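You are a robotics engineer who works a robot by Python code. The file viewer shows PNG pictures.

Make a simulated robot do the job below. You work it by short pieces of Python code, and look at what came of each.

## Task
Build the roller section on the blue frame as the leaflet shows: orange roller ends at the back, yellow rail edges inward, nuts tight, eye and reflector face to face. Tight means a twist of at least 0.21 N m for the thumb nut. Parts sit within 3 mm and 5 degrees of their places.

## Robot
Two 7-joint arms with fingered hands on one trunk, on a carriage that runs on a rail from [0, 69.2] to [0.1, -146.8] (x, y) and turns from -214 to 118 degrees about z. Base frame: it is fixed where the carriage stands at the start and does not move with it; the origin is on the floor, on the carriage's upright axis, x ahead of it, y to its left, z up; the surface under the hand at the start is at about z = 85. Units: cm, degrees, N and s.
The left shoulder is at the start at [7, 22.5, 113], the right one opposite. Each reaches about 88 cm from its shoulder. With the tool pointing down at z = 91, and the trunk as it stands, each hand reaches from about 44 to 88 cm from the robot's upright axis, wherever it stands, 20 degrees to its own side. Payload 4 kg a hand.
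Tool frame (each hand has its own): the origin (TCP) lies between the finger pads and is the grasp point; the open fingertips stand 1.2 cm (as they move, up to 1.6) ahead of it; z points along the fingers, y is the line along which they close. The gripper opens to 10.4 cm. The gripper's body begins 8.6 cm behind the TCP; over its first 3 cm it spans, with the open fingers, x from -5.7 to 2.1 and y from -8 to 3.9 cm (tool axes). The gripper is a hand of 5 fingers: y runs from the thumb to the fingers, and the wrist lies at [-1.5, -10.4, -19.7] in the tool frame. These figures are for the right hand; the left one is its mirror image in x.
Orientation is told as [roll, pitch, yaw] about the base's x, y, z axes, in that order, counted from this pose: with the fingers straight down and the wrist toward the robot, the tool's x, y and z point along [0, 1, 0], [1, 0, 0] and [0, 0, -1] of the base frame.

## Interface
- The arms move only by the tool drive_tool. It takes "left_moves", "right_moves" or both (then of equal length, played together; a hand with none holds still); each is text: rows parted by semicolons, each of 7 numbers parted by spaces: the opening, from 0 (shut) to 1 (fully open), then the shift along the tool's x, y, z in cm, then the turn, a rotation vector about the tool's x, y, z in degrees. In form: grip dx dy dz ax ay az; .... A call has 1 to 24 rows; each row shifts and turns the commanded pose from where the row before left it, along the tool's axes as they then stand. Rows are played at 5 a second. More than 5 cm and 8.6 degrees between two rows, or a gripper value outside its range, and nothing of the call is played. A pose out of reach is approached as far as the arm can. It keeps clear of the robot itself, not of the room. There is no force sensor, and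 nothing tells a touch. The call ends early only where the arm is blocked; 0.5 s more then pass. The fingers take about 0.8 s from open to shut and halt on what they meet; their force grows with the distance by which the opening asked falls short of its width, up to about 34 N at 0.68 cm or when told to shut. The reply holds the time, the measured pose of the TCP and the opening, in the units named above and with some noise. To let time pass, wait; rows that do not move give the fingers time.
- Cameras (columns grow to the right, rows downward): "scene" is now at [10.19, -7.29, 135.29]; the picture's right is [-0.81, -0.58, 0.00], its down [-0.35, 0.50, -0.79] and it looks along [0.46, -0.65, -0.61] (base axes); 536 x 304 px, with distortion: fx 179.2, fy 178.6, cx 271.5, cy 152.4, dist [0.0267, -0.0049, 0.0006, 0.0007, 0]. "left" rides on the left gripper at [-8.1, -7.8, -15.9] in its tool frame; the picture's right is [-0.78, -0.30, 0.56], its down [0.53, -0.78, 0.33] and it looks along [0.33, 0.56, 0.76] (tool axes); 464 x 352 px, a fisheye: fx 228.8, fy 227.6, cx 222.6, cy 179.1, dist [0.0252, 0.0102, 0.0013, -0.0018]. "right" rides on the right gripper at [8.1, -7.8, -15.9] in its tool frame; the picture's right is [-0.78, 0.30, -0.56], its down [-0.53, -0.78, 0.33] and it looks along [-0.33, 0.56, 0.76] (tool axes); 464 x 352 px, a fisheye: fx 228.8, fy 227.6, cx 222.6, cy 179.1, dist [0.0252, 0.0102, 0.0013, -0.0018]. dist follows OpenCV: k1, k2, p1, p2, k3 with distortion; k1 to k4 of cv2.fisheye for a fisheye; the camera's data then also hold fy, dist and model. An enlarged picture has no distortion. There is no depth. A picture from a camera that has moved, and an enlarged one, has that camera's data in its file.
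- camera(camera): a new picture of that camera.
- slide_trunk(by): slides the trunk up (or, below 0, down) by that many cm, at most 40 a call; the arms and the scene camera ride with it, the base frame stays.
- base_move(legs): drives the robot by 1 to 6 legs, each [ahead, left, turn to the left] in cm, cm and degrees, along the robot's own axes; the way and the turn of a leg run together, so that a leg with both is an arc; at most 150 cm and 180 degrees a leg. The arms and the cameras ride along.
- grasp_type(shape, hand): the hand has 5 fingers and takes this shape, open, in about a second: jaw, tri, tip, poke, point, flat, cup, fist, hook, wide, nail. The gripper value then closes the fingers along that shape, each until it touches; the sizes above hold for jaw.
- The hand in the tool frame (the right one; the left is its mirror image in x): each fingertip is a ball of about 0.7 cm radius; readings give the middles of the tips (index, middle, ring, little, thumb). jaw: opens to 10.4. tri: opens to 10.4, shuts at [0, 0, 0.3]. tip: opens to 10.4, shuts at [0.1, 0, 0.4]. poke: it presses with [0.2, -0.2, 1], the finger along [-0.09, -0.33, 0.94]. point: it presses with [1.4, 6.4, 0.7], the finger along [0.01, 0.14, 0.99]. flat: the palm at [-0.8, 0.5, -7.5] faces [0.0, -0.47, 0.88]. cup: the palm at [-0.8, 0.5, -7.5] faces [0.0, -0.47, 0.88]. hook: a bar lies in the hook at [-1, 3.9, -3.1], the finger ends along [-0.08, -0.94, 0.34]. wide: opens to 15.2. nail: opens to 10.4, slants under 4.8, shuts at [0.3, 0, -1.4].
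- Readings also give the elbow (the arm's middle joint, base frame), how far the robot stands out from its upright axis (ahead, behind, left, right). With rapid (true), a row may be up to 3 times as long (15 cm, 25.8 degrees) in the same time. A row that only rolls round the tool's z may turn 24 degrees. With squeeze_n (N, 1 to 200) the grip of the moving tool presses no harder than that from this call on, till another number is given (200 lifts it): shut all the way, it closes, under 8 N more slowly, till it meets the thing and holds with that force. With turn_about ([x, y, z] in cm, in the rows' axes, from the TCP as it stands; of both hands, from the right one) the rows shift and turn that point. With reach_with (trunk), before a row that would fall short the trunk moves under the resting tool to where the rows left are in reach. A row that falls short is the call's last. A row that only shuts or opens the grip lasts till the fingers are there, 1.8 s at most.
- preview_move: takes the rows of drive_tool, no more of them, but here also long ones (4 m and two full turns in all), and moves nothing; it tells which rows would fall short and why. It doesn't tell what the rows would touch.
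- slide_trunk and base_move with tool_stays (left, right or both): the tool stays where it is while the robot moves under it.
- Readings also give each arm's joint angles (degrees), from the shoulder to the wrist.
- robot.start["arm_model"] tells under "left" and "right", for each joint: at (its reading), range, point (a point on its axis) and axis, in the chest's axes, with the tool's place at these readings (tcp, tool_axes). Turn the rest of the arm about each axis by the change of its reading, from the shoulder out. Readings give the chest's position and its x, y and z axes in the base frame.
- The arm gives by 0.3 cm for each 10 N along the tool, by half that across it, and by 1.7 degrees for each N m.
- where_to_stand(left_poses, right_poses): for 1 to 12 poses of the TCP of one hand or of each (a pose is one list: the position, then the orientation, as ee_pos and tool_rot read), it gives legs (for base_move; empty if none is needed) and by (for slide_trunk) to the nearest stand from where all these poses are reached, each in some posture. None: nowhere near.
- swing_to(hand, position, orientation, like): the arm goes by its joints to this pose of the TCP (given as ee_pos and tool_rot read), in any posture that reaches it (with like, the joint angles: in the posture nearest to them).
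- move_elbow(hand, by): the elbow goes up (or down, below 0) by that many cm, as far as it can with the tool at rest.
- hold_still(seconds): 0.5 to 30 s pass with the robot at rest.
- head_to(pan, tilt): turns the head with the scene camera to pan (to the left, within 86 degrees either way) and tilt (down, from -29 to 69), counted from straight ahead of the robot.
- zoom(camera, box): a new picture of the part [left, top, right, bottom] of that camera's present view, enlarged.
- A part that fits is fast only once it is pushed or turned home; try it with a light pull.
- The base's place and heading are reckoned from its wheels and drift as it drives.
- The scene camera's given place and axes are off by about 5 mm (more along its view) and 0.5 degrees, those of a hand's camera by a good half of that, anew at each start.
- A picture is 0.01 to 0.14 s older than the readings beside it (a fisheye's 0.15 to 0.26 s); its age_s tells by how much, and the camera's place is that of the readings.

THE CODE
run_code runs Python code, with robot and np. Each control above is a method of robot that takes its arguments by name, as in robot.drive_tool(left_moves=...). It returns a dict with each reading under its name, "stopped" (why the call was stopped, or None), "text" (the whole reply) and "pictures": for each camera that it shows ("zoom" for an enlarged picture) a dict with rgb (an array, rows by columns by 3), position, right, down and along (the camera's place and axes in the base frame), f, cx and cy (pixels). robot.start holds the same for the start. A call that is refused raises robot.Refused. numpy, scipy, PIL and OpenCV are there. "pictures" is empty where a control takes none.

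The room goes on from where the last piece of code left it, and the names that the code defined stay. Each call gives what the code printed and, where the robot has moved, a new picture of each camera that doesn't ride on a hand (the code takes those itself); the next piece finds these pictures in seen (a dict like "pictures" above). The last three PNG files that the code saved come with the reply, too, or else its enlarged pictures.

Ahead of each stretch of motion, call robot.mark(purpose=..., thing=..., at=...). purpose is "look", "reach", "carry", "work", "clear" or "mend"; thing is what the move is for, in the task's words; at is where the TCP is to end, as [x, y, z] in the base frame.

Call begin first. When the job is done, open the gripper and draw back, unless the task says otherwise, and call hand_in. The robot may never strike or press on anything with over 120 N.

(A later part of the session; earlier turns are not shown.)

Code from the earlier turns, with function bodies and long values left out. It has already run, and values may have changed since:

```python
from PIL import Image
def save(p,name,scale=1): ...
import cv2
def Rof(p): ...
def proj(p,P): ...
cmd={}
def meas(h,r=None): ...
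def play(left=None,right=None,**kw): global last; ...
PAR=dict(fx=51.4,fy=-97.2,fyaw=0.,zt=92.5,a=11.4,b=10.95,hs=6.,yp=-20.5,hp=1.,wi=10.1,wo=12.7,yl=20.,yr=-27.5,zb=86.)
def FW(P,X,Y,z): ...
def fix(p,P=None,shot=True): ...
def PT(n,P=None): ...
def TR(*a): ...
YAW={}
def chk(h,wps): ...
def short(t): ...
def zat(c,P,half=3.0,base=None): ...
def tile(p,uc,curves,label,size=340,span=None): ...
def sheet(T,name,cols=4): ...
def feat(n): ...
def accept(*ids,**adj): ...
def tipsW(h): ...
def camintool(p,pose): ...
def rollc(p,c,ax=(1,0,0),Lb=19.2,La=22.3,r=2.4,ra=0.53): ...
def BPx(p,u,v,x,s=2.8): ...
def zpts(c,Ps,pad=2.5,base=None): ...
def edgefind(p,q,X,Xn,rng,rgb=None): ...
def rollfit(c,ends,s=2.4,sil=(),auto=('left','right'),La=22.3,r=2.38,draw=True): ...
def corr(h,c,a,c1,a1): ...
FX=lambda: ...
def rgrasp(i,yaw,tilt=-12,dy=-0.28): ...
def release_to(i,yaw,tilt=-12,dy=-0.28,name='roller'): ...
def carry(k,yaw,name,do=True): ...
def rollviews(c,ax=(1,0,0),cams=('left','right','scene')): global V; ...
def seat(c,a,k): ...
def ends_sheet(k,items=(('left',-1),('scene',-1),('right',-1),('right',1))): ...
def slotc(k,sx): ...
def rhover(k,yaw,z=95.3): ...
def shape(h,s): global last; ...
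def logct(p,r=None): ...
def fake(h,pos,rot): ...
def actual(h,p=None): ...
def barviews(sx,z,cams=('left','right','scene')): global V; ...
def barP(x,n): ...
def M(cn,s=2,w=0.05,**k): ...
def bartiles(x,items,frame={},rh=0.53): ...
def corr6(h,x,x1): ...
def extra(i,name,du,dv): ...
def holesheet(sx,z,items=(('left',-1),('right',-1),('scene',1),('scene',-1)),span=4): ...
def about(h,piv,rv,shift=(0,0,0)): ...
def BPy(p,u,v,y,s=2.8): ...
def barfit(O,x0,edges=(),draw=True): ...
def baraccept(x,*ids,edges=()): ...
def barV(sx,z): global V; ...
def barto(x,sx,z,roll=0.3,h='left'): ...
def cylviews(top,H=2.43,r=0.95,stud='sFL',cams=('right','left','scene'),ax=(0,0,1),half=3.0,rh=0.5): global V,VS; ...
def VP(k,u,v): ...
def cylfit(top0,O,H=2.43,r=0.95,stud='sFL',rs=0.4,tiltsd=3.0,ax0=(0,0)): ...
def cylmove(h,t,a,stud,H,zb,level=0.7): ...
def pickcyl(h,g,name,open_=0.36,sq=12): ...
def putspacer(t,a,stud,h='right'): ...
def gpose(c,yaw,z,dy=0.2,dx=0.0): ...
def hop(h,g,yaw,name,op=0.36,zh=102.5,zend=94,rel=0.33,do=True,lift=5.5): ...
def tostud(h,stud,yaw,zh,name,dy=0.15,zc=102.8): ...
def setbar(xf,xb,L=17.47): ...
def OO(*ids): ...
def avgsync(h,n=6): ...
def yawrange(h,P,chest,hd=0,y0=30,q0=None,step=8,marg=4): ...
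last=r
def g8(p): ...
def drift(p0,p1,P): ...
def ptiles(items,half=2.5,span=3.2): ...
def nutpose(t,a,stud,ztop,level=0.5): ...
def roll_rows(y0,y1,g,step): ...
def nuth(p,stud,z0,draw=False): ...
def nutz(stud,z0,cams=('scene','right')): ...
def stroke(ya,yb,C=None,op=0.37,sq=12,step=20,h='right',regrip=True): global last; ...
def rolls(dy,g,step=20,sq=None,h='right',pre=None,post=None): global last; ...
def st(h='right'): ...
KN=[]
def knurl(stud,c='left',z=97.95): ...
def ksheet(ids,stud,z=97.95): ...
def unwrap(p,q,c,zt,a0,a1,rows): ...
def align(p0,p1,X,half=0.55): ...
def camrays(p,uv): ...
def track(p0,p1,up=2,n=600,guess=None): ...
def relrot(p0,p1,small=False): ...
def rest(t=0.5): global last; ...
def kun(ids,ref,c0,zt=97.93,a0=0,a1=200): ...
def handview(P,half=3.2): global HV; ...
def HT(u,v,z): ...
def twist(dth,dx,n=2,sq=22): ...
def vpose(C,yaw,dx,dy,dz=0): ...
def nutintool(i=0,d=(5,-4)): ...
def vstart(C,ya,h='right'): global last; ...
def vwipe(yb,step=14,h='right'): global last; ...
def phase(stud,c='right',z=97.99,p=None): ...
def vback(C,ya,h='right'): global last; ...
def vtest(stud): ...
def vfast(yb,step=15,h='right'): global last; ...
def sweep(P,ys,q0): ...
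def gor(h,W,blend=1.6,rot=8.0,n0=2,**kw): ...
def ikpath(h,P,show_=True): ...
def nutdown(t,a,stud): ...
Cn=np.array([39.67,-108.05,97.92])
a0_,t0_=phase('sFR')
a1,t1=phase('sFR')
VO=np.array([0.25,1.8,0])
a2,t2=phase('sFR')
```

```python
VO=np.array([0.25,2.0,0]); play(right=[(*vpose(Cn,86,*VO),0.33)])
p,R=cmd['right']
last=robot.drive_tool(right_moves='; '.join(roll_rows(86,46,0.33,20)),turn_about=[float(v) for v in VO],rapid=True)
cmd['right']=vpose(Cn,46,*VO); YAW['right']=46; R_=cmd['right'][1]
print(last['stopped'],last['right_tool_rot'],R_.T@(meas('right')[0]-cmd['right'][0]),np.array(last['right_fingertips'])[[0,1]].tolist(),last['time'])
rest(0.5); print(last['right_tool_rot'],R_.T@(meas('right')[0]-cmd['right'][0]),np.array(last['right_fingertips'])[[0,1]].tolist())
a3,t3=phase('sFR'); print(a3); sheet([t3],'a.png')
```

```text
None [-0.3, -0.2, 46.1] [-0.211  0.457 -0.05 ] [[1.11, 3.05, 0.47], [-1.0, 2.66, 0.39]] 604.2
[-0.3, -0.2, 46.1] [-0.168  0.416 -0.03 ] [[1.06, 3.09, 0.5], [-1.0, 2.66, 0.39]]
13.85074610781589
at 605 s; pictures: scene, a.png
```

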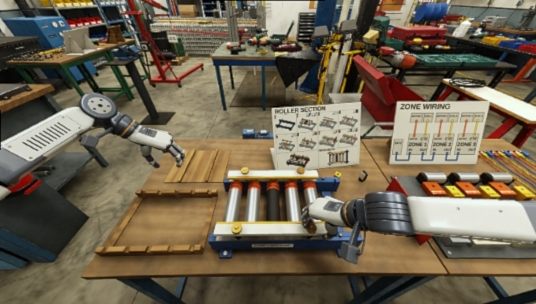

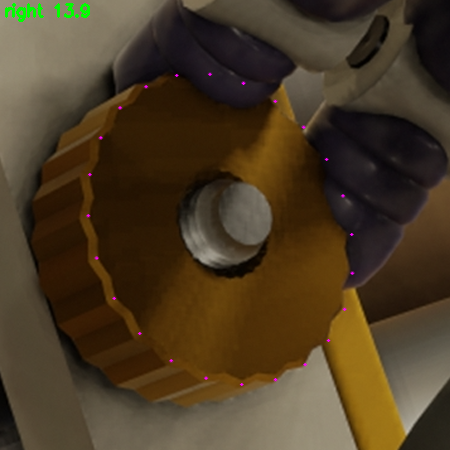

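```python
play(right=[(vpose(Cn,46,0.15,0.9)[0],cmd['right'][1],0.36)]+[(vpose(Cn,46,0.06,0.0)[0],cmd['right'][1],0.38)]*4); st()
a4,t4=phase('sFR'); print(a4)
T=[t4]
for c,s in(('left','sFR'),('left','sFL'),('scene','sFL'),('scene','sFR'),('scene','sBL'),('scene','sBR')):
    X=np.r_[PT(s)[:2],97.6]; p=zat(c,X,2.5); q=fix(p); px=np.linalg.norm(proj(q,X+Rof(q)[:,0])-proj(q,X)); T.append(tile(p,proj(q,X)[0],[],c+s,size=450,span=4.5*px))
sheet(T,'a.png')
```

```text
yaw 46 lag [ 0.06  0.2  -0.01] [ 0.18  0.09 -0.11] rot [-0.1  0.   0.1] [-0.05 -0.01  0.03] gap 3.82 [[0.88, 2.63, 0.41], [-0.86, 2.66, 0.46], [-0.06, -2.71, 0.32]]
14.464571537202922
at 606 s; pictures: scene, a.png
```

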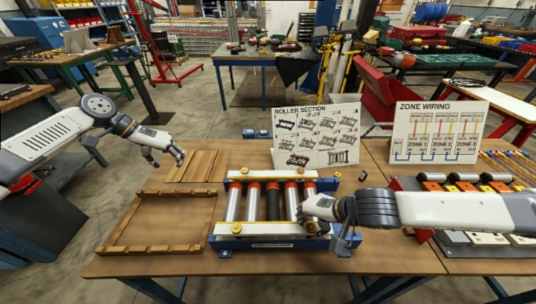

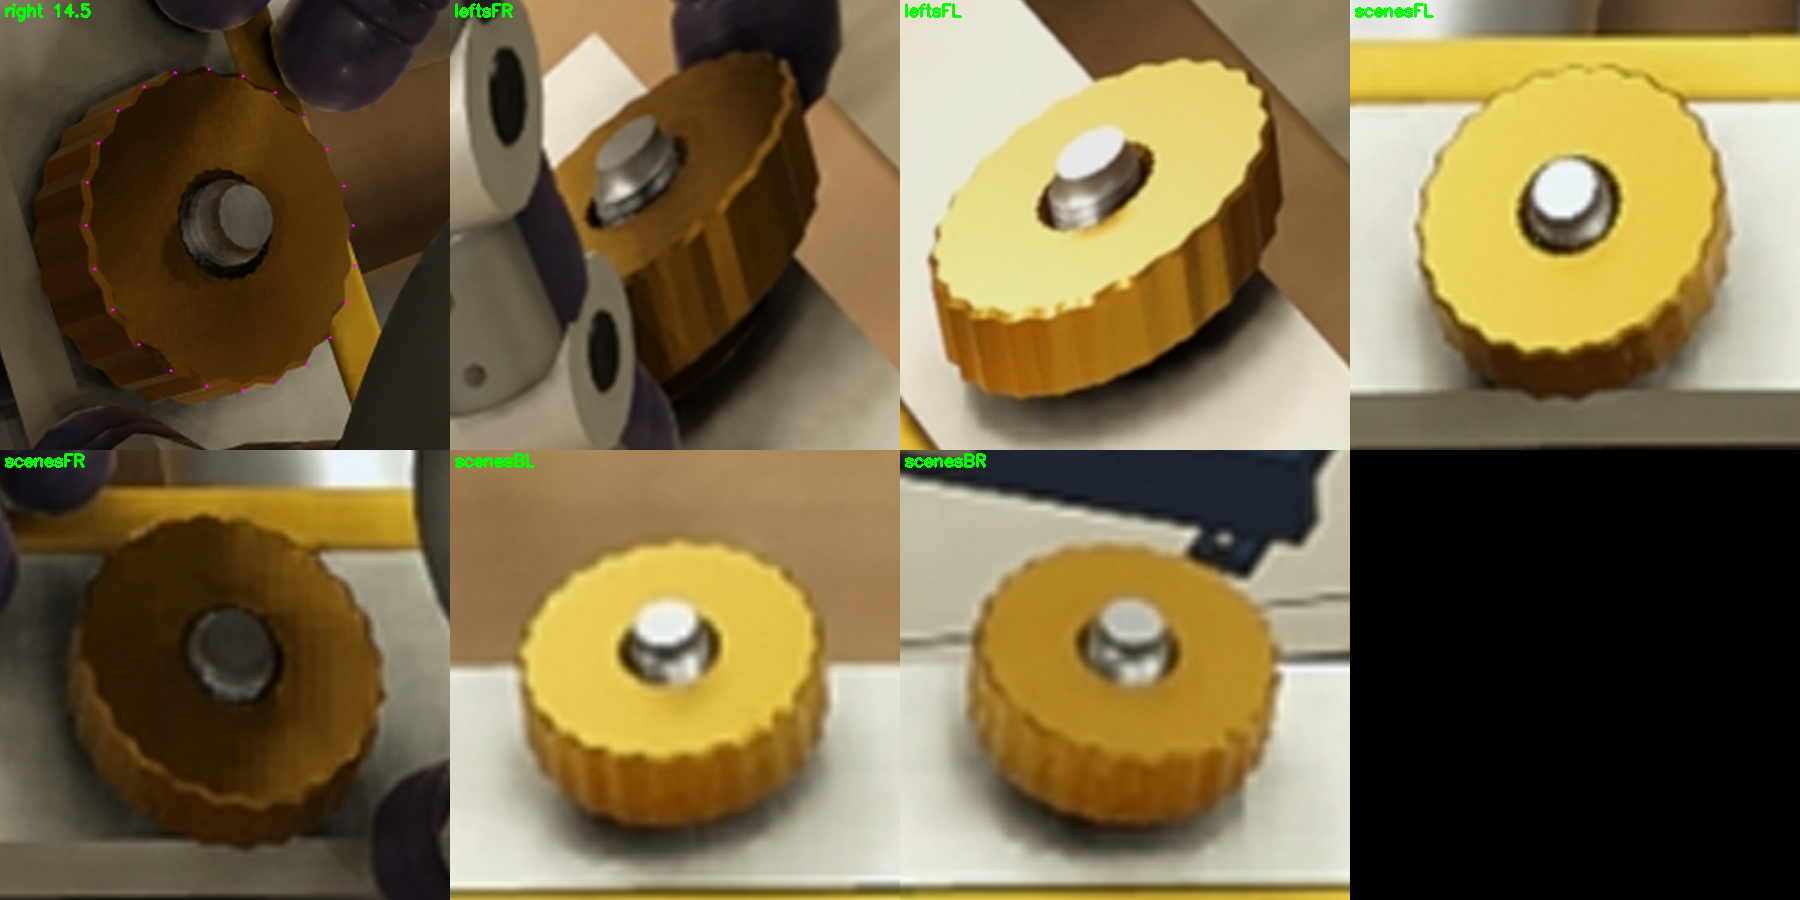

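```python
OFFN=np.array([0.06,0.0,0])
rolls(0,0,post=0,sq=12); st(); b0,tb0=phase('sFR'); s0,ts0=phase('sFR','scene')
rolls(-7.5,0,step=7.5,sq=12); rest(0.5); st(); b1,tb1=phase('sFR'); s1,ts1=phase('sFR','scene'); print(b0,b1,'scene',s0,s1); sheet([tb0,tb1,ts0,ts1],'a.png')
```

```text
yaw 46 lag [ 0.02  0.15 -0.01] [ 0.13  0.03 -0.11] rot [-0.1  0.2  0. ] [-0.08  0.12  0.02] gap 1.78 [[0.97, 1.41, 0.42], [-0.83, 1.22, 0.34], [-0.07, -1.75, 0.3]]
yaw 38.5 lag [ 0.66 -0.31  0.02] [ 0.8  -0.39 -0.04] rot [-0.7 -0.2 -0.1] [-0.68 -0.14  0.01] gap 1.22 [[1.01, 1.44, 0.38], [-0.88, 0.59, 0.11], [-0.79, -0.84, 0.02]]
2.151550120812363 13.283269780419413 scene 2.982439472681295 9.338123793219758
at 609 s; pictures: scene, a.png
```

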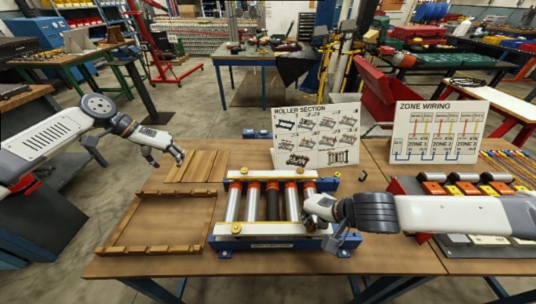

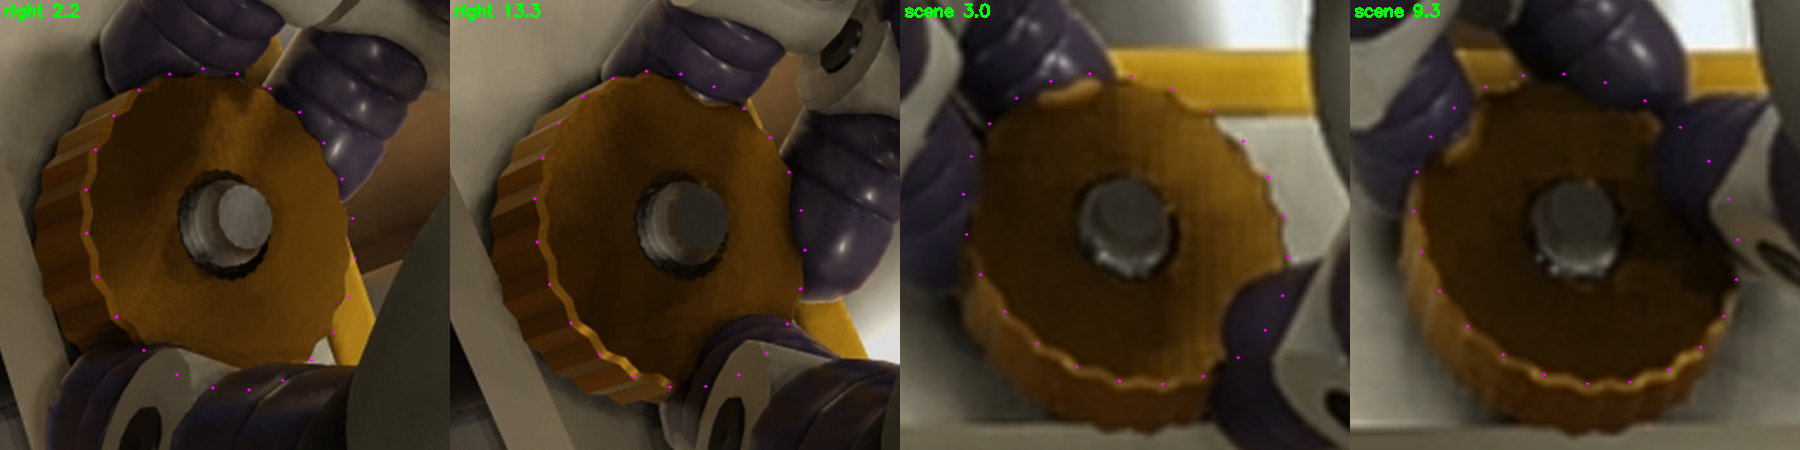

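```python
p_,R_=cmd['right']; play(right=[(p_,R_,0.38)]+[(p_,R_,0.38)]*3); st()
b2,tb2=phase('sFR'); s2,ts2=phase('sFR','scene'); print(b2,s2)
T=[tb2,ts2]
for s in('sFL','sBL','sBR'):
    ph,t_=phase(s,'scene'); print(s,ph); T.append(t_)
X=np.r_[PT('sFR')[:2],97.2]; p=zat('left',X,2.5); q=fix(p); px=np.linalg.norm(proj(q,X+Rof(q)[:,0])-proj(q,X)); im=tile(p,proj(q,X)[0],[],'left',size=450,span=4.5*px); T.append(np.clip((im/255.)**0.55*255,0,255).astype(np.uint8))
sheet(T,'a.png')
z=zpts('scene',[FW(PAR,-PAR['a'],y,zz) for y in(-18,18) for zz in (91,98)],1); save(z,'z1.png',2)
```

```text
yaw 38.5 lag [ 0.25  0.16 -0.07] [ 0.26  0.19 -0.07] rot [-0.1  0.   0.1] [-0.11  0.    0.24] gap 3.92 [[0.74, 2.7, 0.32], [-0.91, 2.74, 0.35], [0.01, -2.81, 0.28]]
13.984027008873543 14.747721976079571
sFL 5.1342222168178395
sBL 2.476570455714306
sBR 1.5862408768099434
at 610 s; pictures: scene, a.png, z1.png
```

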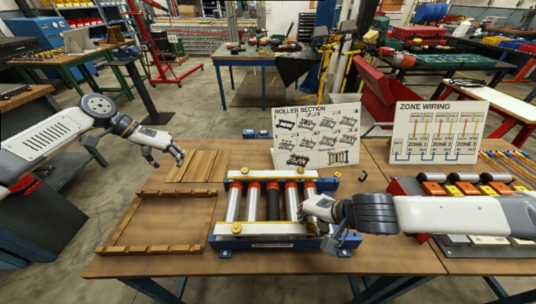

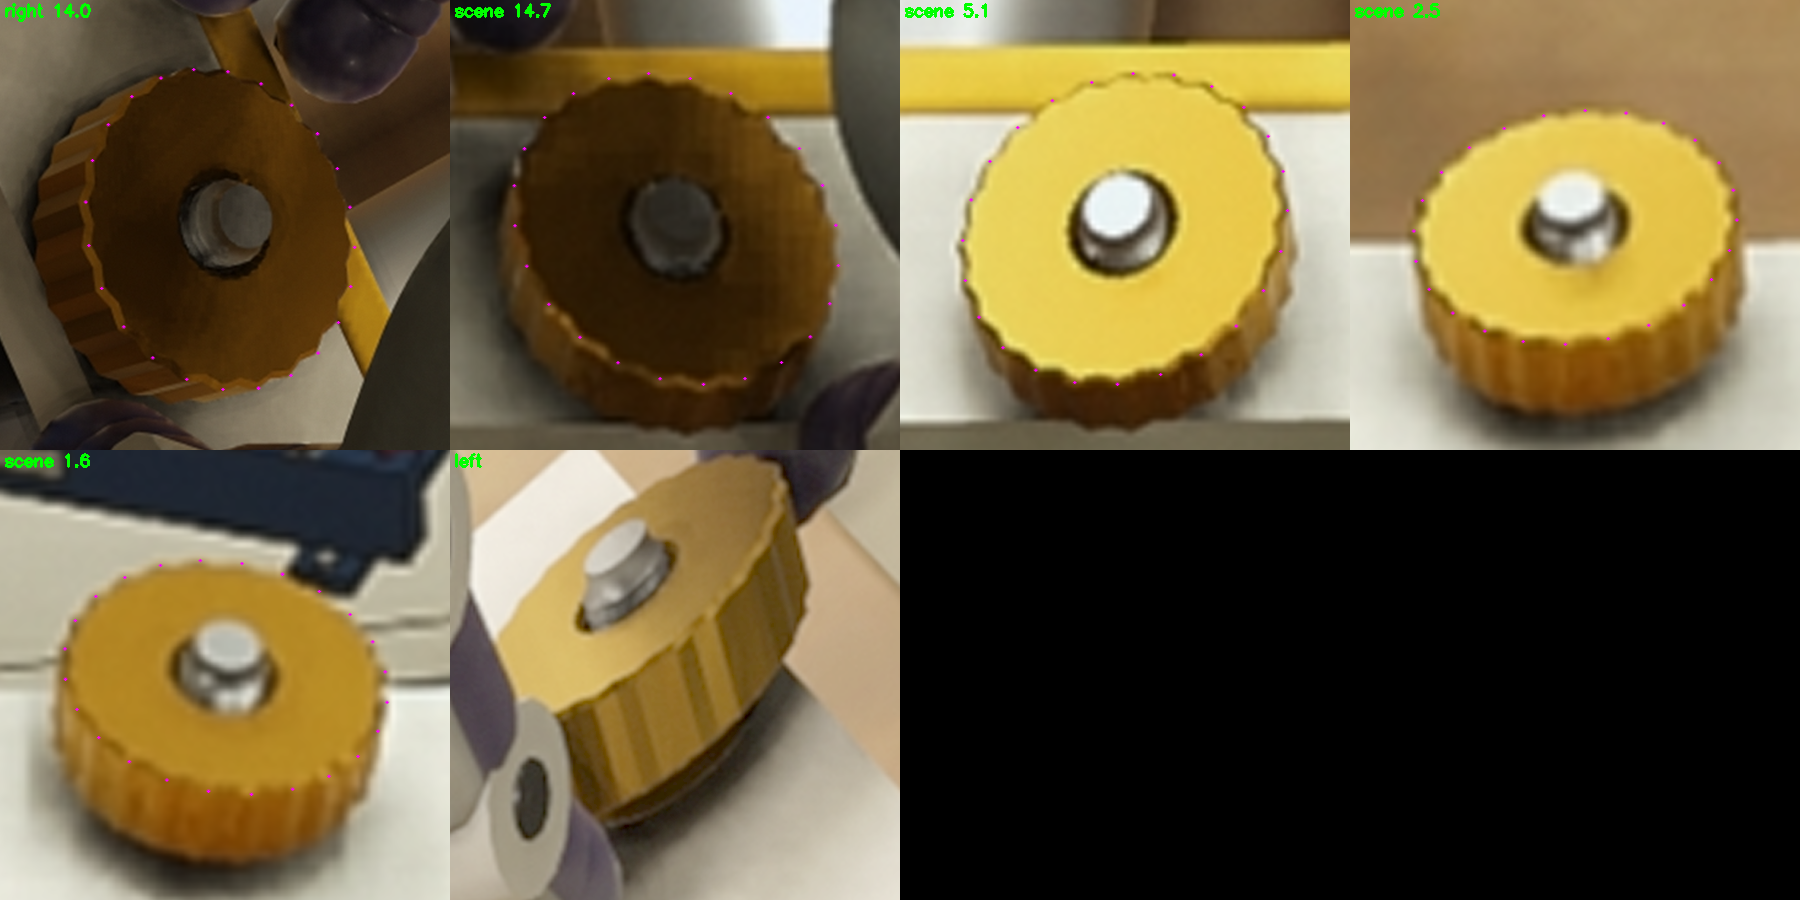

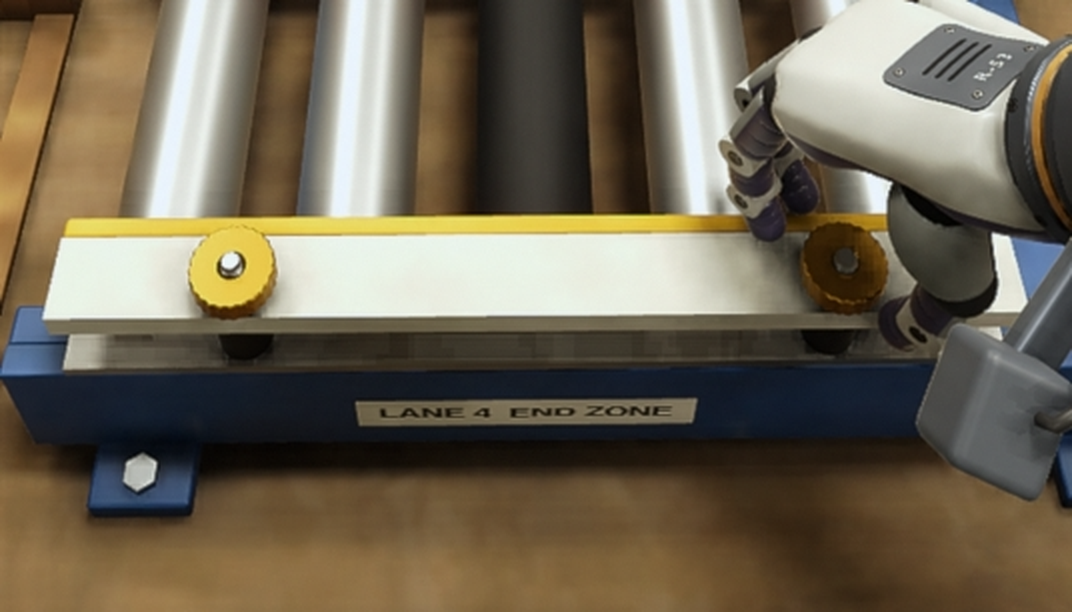

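```python
OFFN=np.array([0.06,0.0,0]); Cn=np.array([39.62,-108.1,97.98]); VO=np.array([0.2,1.6,0])
P=[(*vpose(Cn,y_,0.06,0),0.37) for y_ in (46,54,62,70)]+[(*vpose(Cn,70,0.06,0.3),0.33)]+[(*vpose(Cn,70,0.15,d),0.33) for d in (0.6,0.85,1.1,1.35)]+[(*vpose(Cn,70,*VO),0.33)]*3
play(right=P,squeeze_n=200); YAW['right']=70
def vstate():
    R_=cmd['right'][1]; lag=R_.T@((meas('right')[0]+actual('right')[0])/2-cmd['right'][0]); c=VO-lag; f=np.array(last['right_fingertips'])[:2]
    print('lag',lag.round(2),'yaw lag %.2f'%(((last['right_tool_rot'][2]-YAW['right'])+180)%360-180),'fingers',f.tolist(),'radii',np.linalg.norm((f-c)[:,:2],axis=1).round(2))
vstate(); b3,tb3=phase('sFR'); print(b3); sheet([tb3],'a.png')
```

```text
lag [-0.26  0.62  0.01] yaw lag 0.10 fingers [[0.89, 2.93, 0.45], [-0.93, 2.62, 0.36]] radii [1.99 2.15]
14.725883065641769
at 613 s; pictures: scene, a.png
```

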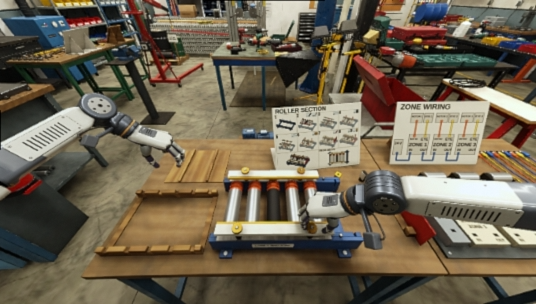

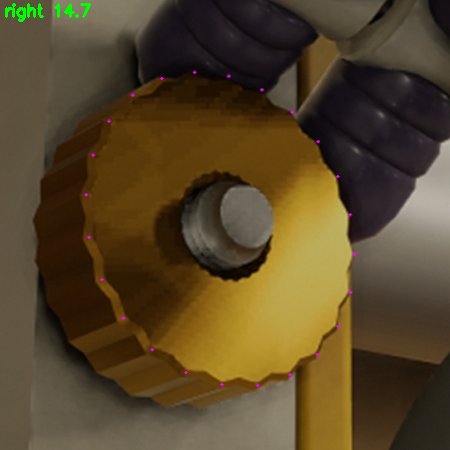

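```python
vfast(47.5,11.3); vstate(); rest(0.5); vstate(); b4,tb4=phase('sFR'); s4,ts4=phase('sFR','scene'); print(b3,b4,s4); sheet([tb3,tb4,ts4],'a.png')
```

```text
yaw 47.5 lag in tool [0.29 0.83 0.03] [0.3, -0.1, 48.3] [[0.94, 2.47, 0.46], [-0.93, 2.62, 0.36], [0.03, -2.5, 0.26]]
lag [0.24 0.85 0.04] yaw lag 0.80 fingers [[0.94, 2.47, 0.46], [-0.93, 2.62, 0.36]] radii [1.98 2.07]
lag [ 0.28  0.84 -0.01] yaw lag 0.90 fingers [[0.94, 2.47, 0.46], [-0.96, 2.47, 0.44]] radii [1.99 1.92]
14.725883065641769 13.86815989104788 13.451353966916425
at 615 s; pictures: scene, a.png
```

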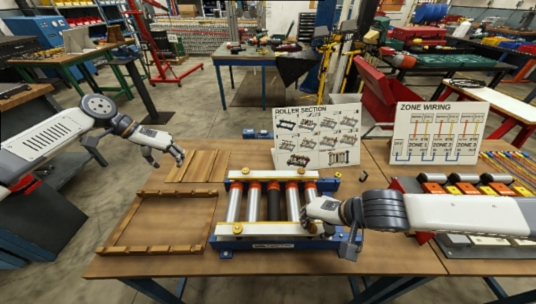

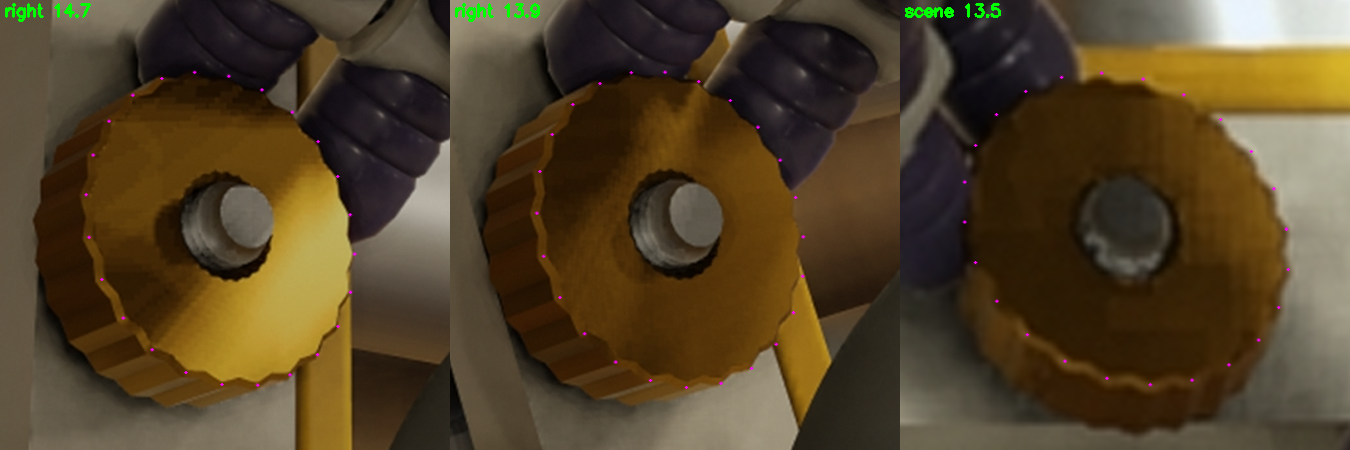

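```python
VO=np.array([0.3,1.95,0])
play(right=[(*vpose(Cn,47.5,0.25,1.8),0.33),(*vpose(Cn,47.5,*VO),0.33)]); vstate()
vwipe(25,7.5); vstate(); rest(0.5); vstate(); b5,tb5=phase('sFR'); s5,ts5=phase('sFR','scene'); print(b4,b5,s5); sheet([tb4,tb5,ts5],'a.png')
```

```text
lag [ 0.37  1.23 -0.02] yaw lag 0.90 fingers [[0.94, 2.47, 0.46], [-0.95, 2.64, 0.59]] radii [2.02 2.11]
yaw 25 lag in tool [0.42 1.26 0.04] [0.0, -0.4, 26.1] [[0.8, 2.37, 0.37], [-0.75, 2.65, 0.34], [0.03, -2.5, 0.26]]
lag [ 0.39  1.28 -0.05] yaw lag 1.10 fingers [[0.8, 2.37, 0.37], [-0.75, 2.65, 0.34]] radii [1.92 2.09]
lag [ 0.47  1.3  -0.12] yaw lag 1.00 fingers [[0.92, 2.35, 0.47], [-0.96, 2.38, 0.37]] radii [2.02 1.9 ]
13.86815989104788 1.4049447562454103 1.7258826965872018
at 618 s; pictures: scene, a.png
```

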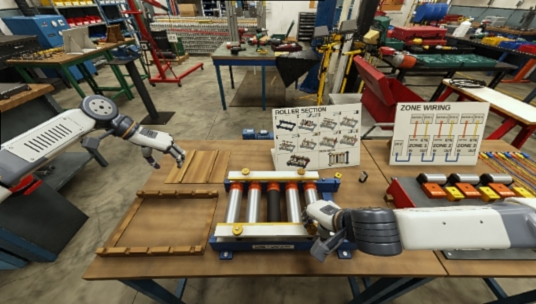

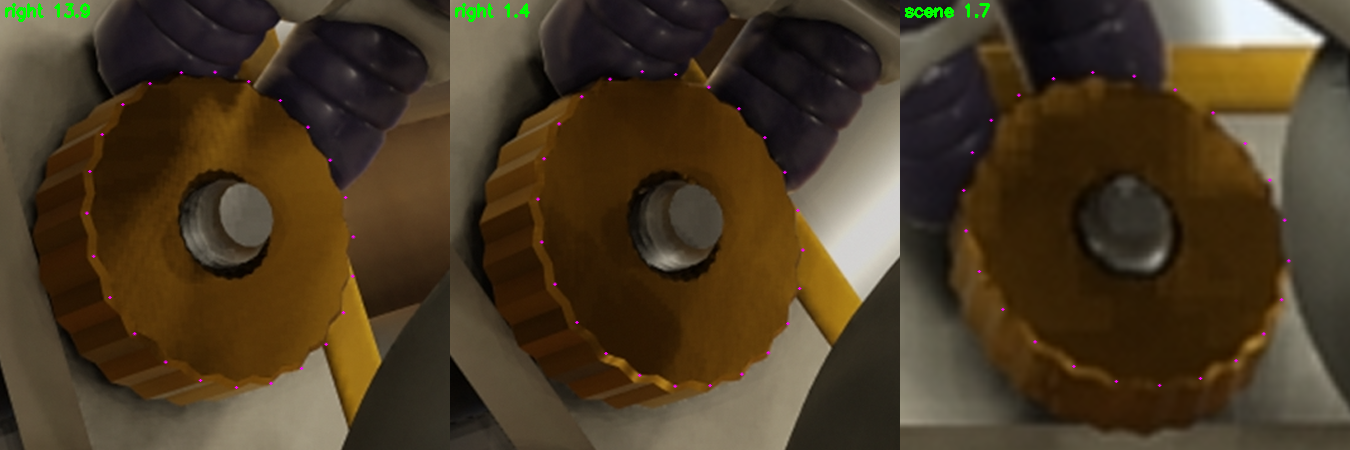

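```python
def vleave(C,name):
    y=YAW['right']; c_=vpose(C,y,0.06,0.0)[0]; R_=cmd['right'][1]
    robot.mark(purpose='clear',thing=name,at=list(c_+[0,0,4]))
    play(right=[(vpose(C,y,0.15,0.9)[0],R_,0.35),(c_,R_,0.39),(c_+[0,0,1.4],R_,0.39)]); return c_
c_=vleave(Cn,'fourth thumb nut')
Cn=np.array([62.45,-86.46,97.98]); YA=20; e_=vpose(Cn,YA,0.06,0.0)[0]
W=[(c_+[0,0,4],None,0.39,2.0),(e_+[-2,-2,4.3],(0,0,YA),0.39),(e_+[0,0,2.2],None,0.39,2.0),(e_,None,0.39,1.1)]
t_=short(chk('right',W+[(e_,(0,0,-20),0.39)])); print(t_)
if 'every row' in t_:
    robot.mark(purpose='reach',thing='back left thumb nut',at=list(e_))
    gor('right',W); st(); print('sFR',phase('sFR','scene')[0],'sFL',phase('sFL','scene')[0]); b0,tb0=phase('sBL'); print(b0); handview(Cn); free=meas('right')[0]/2+actual('right')[0]/2-cmd['right'][0]
```

```text
every row is in reach
yaw 19.999999999999996 lag [ 0.03  0.27 -0.23] [ 0.33  0.12 -0.09] rot [-0.2  0.   0.1] [-0.24  0.1   0.09] gap 4.12 [[0.91, 2.69, 0.43], [-0.9, 2.68, 0.4], [0.0, -2.78, 0.32]]
sFR 14.974993291810792 sFL 8.49295802136091
1.8015489793571708
at 622 s; pictures: scene, hv.png
```

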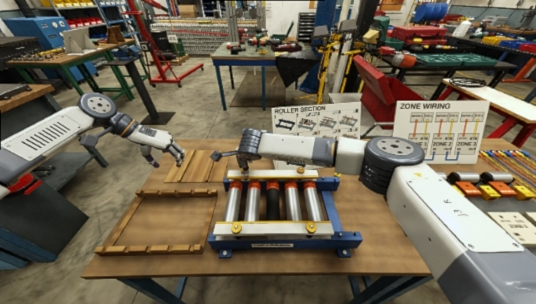

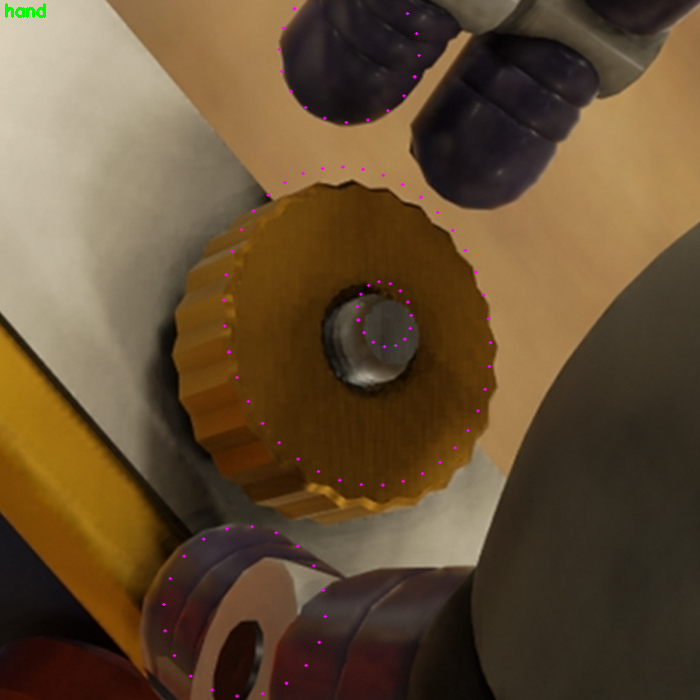

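```python
ph6,ts6=phase('sFR','scene')
def enh(t): 
    g=t.astype(float); g=np.clip((g/255)**0.6*300,0,255); return cv2.resize(g[150:450,60:390].astype(np.uint8),None,fx=1.5,fy=1.5,interpolation=cv2.INTER_CUBIC)
Image.fromarray(np.vstack([np.hstack([enh(t) for t in (ts2,ts4)]),np.hstack([enh(t) for t in (ts5,ts6)])])).save('a.png')
Image.fromarray(np.hstack([cv2.resize(np.clip((t/255.)**0.6*280,0,255).astype(np.uint8),None,fx=1.4,fy=1.4,interpolation=cv2.INTER_CUBIC) for t in (tb4,tb5)])).save('b.png')
```

```text
at 622 s; pictures: a.png, b.png
```

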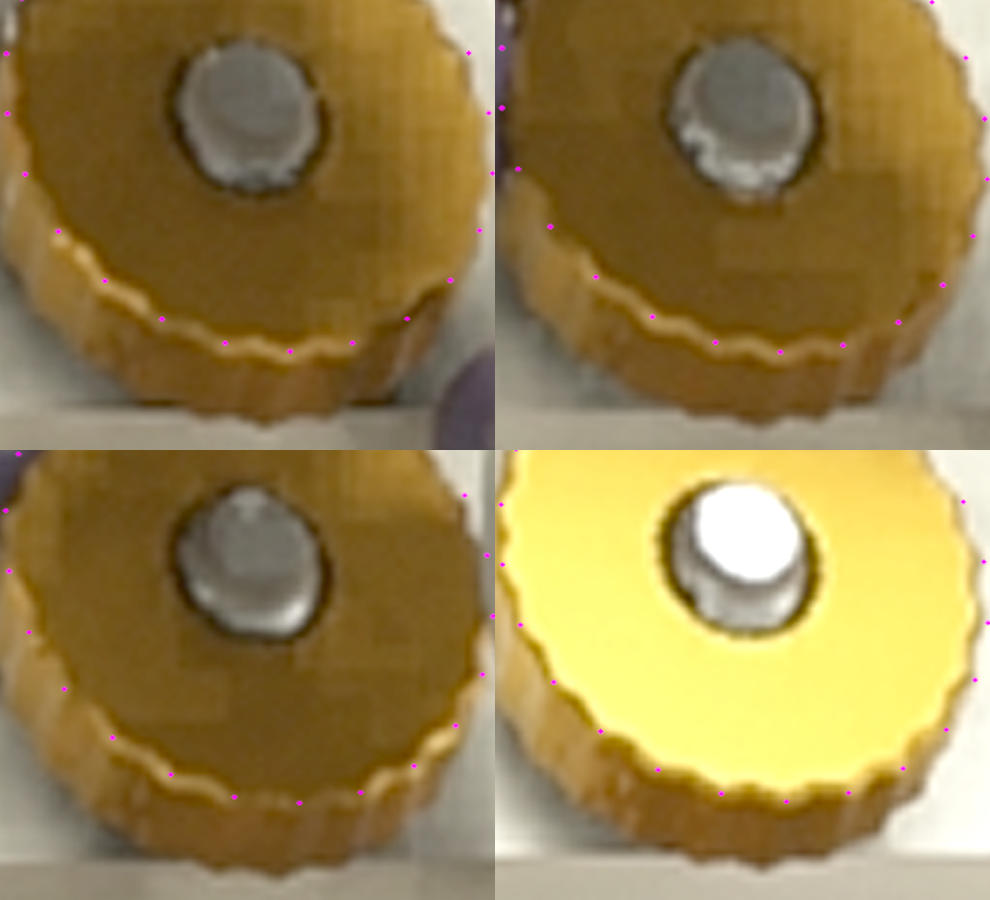

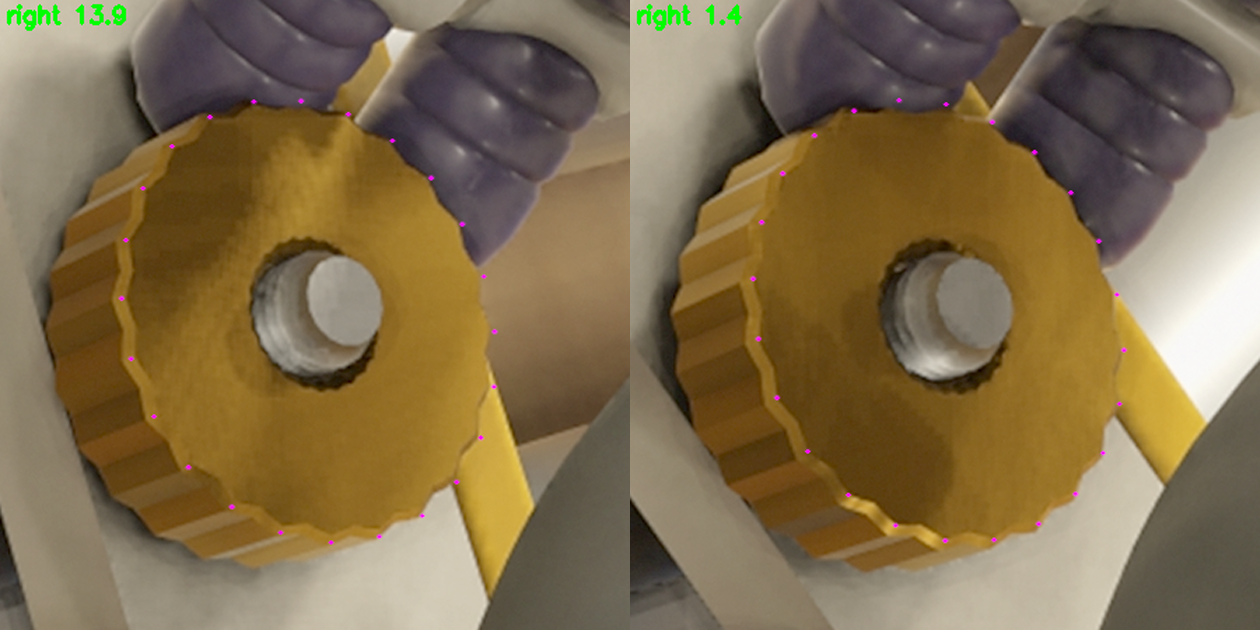

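```python
def vpress(C,y):
    P=[(*vpose(C,y,0.06,0.3),0.33)]+[(*vpose(C,y,0.06+0.12*d,d),0.33) for d in np.arange(0.6,VO[1]-0.1,0.27)]+[(*vpose(C,y,*VO),0.33)]*2
    play(right=P,squeeze_n=200); YAW['right']=y
Cn=np.array([62.45,-86.46,98.06]); VO=np.array([0.3,1.85,0])
robot.mark(purpose='work',thing='back left thumb nut',at=list(Cn))
vpress(Cn,20); vstate(); b1,tb1=phase('sBL')
vwipe(-2.5,7.5); rest(0.5); vstate(); b2,tb2=phase('sBL'); print(b0,b1,b2); sheet([tb0,tb1,tb2],'a.png')
```

```text
lag [0.17 0.66 0.19] yaw lag 0.10 fingers [[0.88, 2.88, 0.39], [-0.97, 2.62, 0.4]] radii [1.85 1.81]
yaw -2.5 lag in tool [0.45 0.87 0.14] [0.1, -0.3, -1.7] [[0.96, 2.42, 0.38], [-0.8, 2.68, 0.38], [0.02, -2.47, 0.31]]
lag [0.47 0.91 0.16] yaw lag 1.00 fingers [[0.96, 2.42, 0.38], [-0.92, 2.71, 0.47]] radii [1.87 1.93]
1.8015489793571708 1.3437438685474499 1.4391796641910821
at 626 s; pictures: scene, a.png
```

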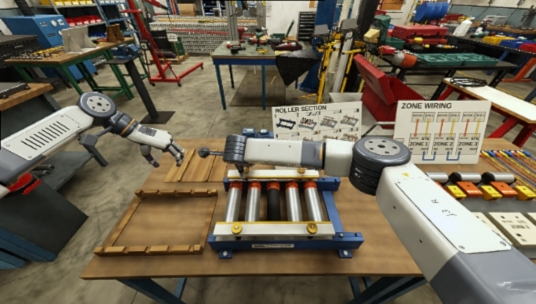

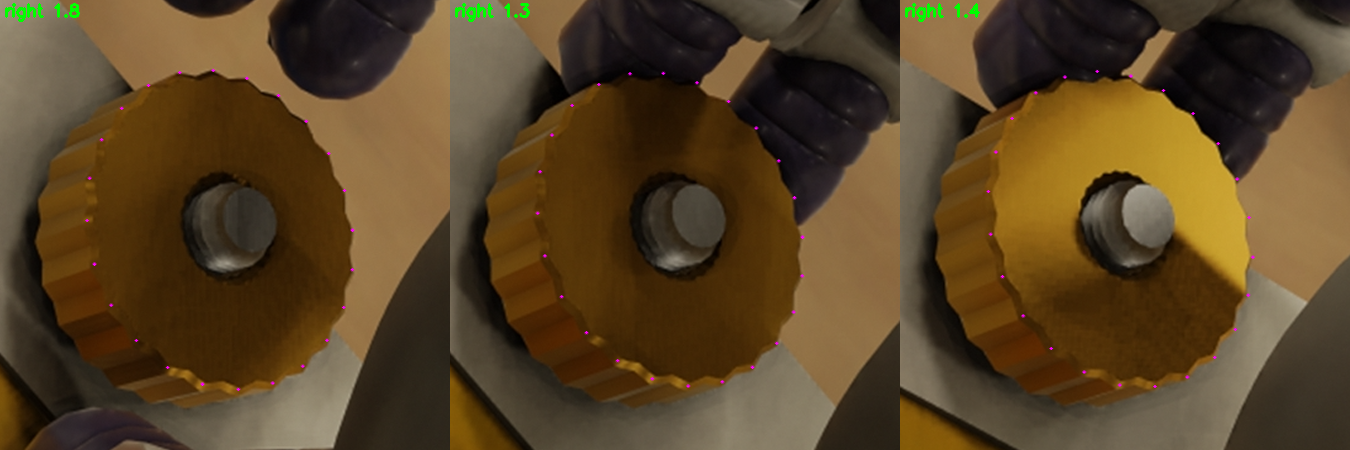

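```python
VO=np.array([0.3,2.15,0]); play(right=[(*vpose(Cn,-2.5,*VO),0.33)]*2); vstate()
vwipe(-27,8.2); rest(0.5); vstate(); b3,tb3=phase('sBL'); l3,tl3=phase('sBL','left')
vwipe(-34,7.5); rest(0.5); vstate(); b4,tb4=phase('sBL'); l4,tl4=phase('sBL','left'); print(b2,b3,b4,'left',l3,l4); sheet([tb3,tb4,tl3,tl4],'a.png')
```

```text
lag [0.54 1.24 0.19] yaw lag 1.00 fingers [[0.77, 2.46, 0.39], [-0.93, 2.73, 0.52]] radii [1.85 1.95]
yaw -27 lag in tool [0.43 1.19 0.19] [0.1, -0.6, -26.6] [[0.86, 2.36, 0.35], [-0.9, 2.44, 0.37], [0.02, -2.47, 0.31]]
lag [0.41 1.16 0.15] yaw lag 0.40 fingers [[0.88, 2.38, 0.35], [-0.9, 2.44, 0.37]] radii [1.71 1.66]
yaw -34 lag in tool [0.08 0.95 0.15] [-0.1, -0.5, -34.0] [[0.83, 2.68, 0.4], [-0.91, 2.08, 0.32], [0.02, -2.47, 0.31]]
lag [0.07 1.01 0.17] yaw lag -0.30 fingers [[0.88, 2.61, 0.39], [-0.91, 2.08, 0.32]] radii [1.61 1.48]
1.4391796641910821 0.9484513496145726 0.11373329082892984 left 1.042114305374893 0.8511027094446102
at 630 s; pictures: scene, a.png
```

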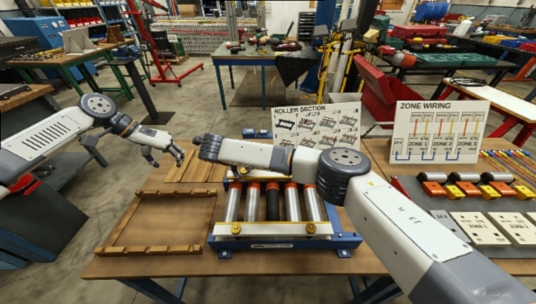

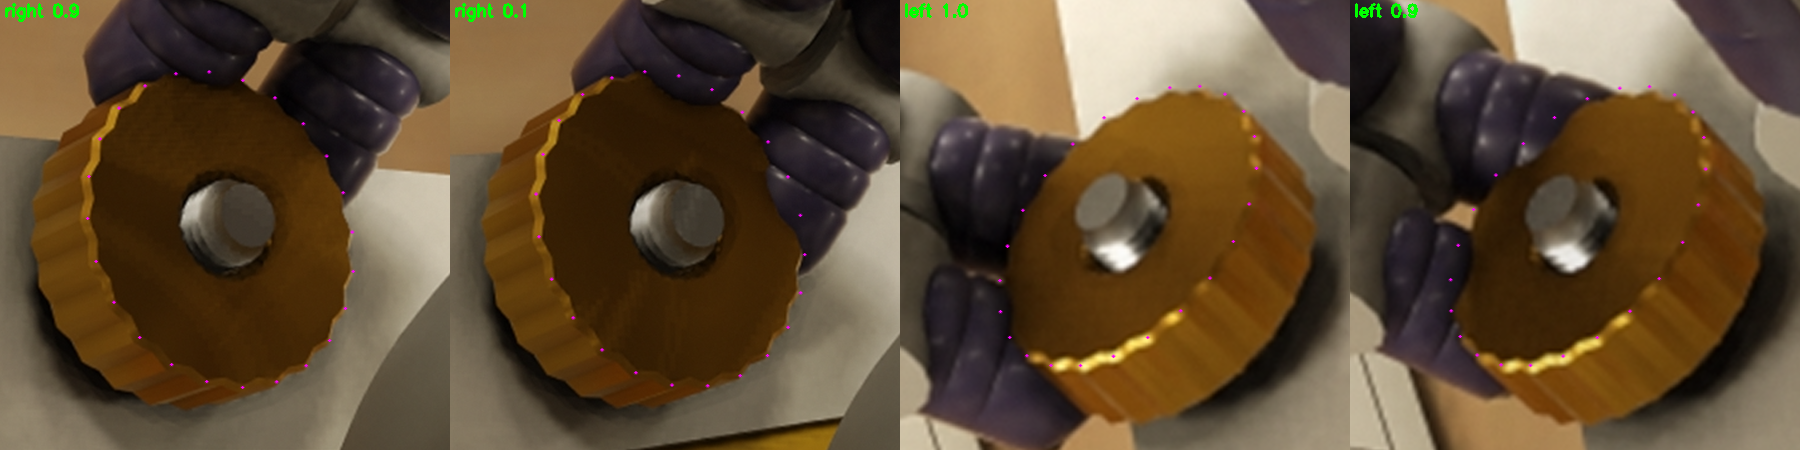

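```python
c_=vleave(Cn,'back left thumb nut')
Cn=np.array([39.62,-86.5,98.03]); YA=45; e_=vpose(Cn,YA,0.06,0.0)[0]
W=[(c_+[0,0,4],None,0.39,2.0),(e_+[2,0,4.3],(0,0,YA-5),0.39),(e_+[0,0,2.2],(0,0,YA),0.39,2.0),(e_,None,0.39,1.1)]
t_=short(chk('right',W+[(e_,(0,0,-10),0.39)])); print(t_)
if 'every row' in t_:
    robot.mark(purpose='reach',thing='front left thumb nut',at=list(e_))
    gor('right',W); st(); print('sBL',phase('sBL','scene')[0],phase('sBL','left')[0]); b0,tb0=phase('sFL'); print(b0,phase('sFL','left')[0]); handview(Cn)
```

```text
every row is in reach
yaw 45.00000000000001 lag [0.12 0.09 0.05] [ 0.11 -0.03 -0.13] rot [0.  0.4 0.1] [-0.05  0.42  0.07] gap 3.88 [[0.92, 2.69, 0.42], [-0.84, 2.69, 0.35], [0.02, -2.82, 0.36]]
sBL 0.8923678274967203 14.542170350046538
6.731832234870403 9.00481650765768
at 635 s; pictures: scene, hv.png
```

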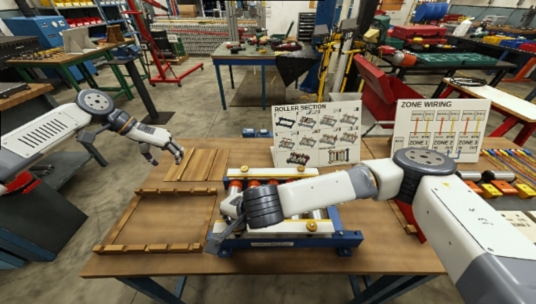

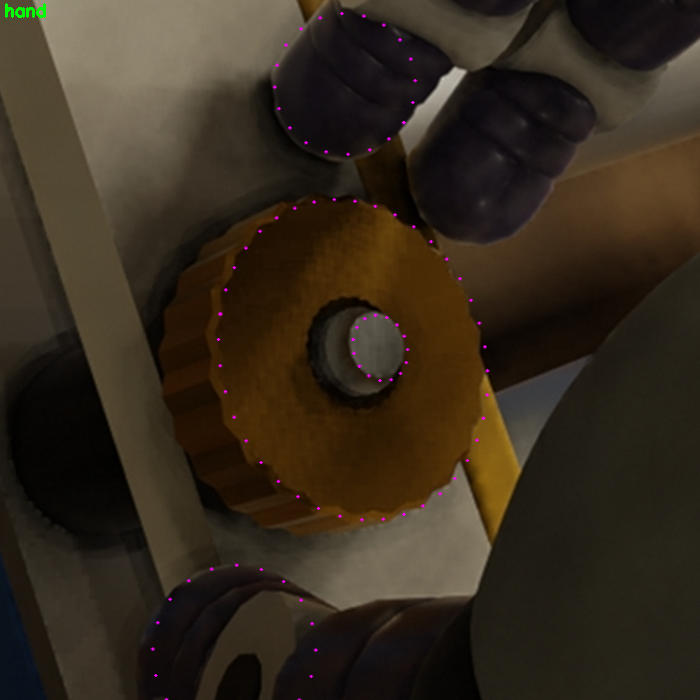

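```python
VO=np.array([0.3,1.85,0])
robot.mark(purpose='work',thing='front left thumb nut',at=list(Cn))
vpress(Cn,45); vstate()
vwipe(15,7.5); rest(0.5); vstate(); b1,tb1=phase('sFL'); print(b0,b1); sheet([tb0,tb1],'a.png')
```

```text
lag [-0.09  0.6   0.1 ] yaw lag 0.00 fingers [[0.89, 2.74, 0.33], [-0.88, 2.49, 0.41]] radii [1.57 1.78]
yaw 15 lag in tool [0.57 0.62 0.1 ] [0.1, -0.3, 15.6] [[0.9, 2.24, 0.4], [-0.98, 2.72, 0.39], [0.06, -2.57, 0.35]]
lag [0.61 0.69 0.09] yaw lag 0.50 fingers [[0.81, 2.3, 0.4], [-0.77, 2.77, 0.47]] radii [1.6  1.68]
6.731832234870403 6.587272597983521
at 639 s; pictures: scene, a.png
```

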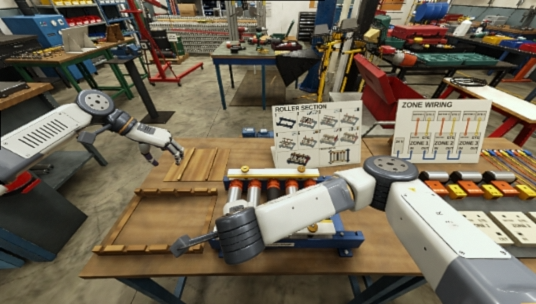

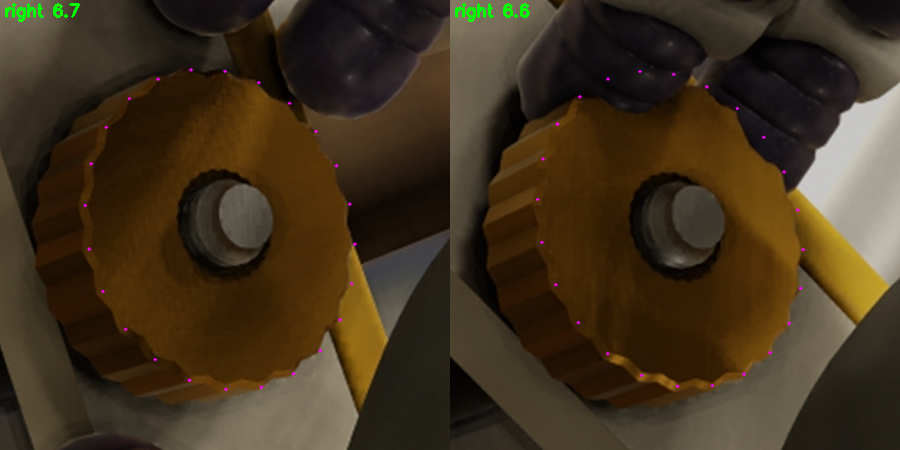

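```python
VO=np.array([0.3,2.25,0]); play(right=[(*vpose(Cn,15,*VO),0.33)]*2); vstate()
vwipe(-7.5,7.5); rest(0.5); vstate(); b2,tb2=phase('sFL'); l2,tl2=phase('sFL','left'); print(b0,b1,b2,l2); sheet([tb1,tb2,tl2],'a.png')
```

```text
lag [ 0.51  1.04 -0.02] yaw lag 0.60 fingers [[0.78, 2.53, 0.42], [-0.85, 2.67, 0.49]] radii [1.65 1.59]
yaw -7.5 lag in tool [ 0.74  1.16 -0.01] [0.3, -0.6, -6.7] [[0.95, 2.22, 0.31], [-0.76, 2.69, 0.33], [0.06, -2.57, 0.35]]
lag [0.59 1.1  0.04] yaw lag 0.70 fingers [[0.8, 2.32, 0.44], [-1.03, 2.51, 0.42]] radii [1.6  1.55]
6.731832234870403 6.587272597983521 3.9974647426656746 5.381970491259537
at 642 s; pictures: scene, a.png
```

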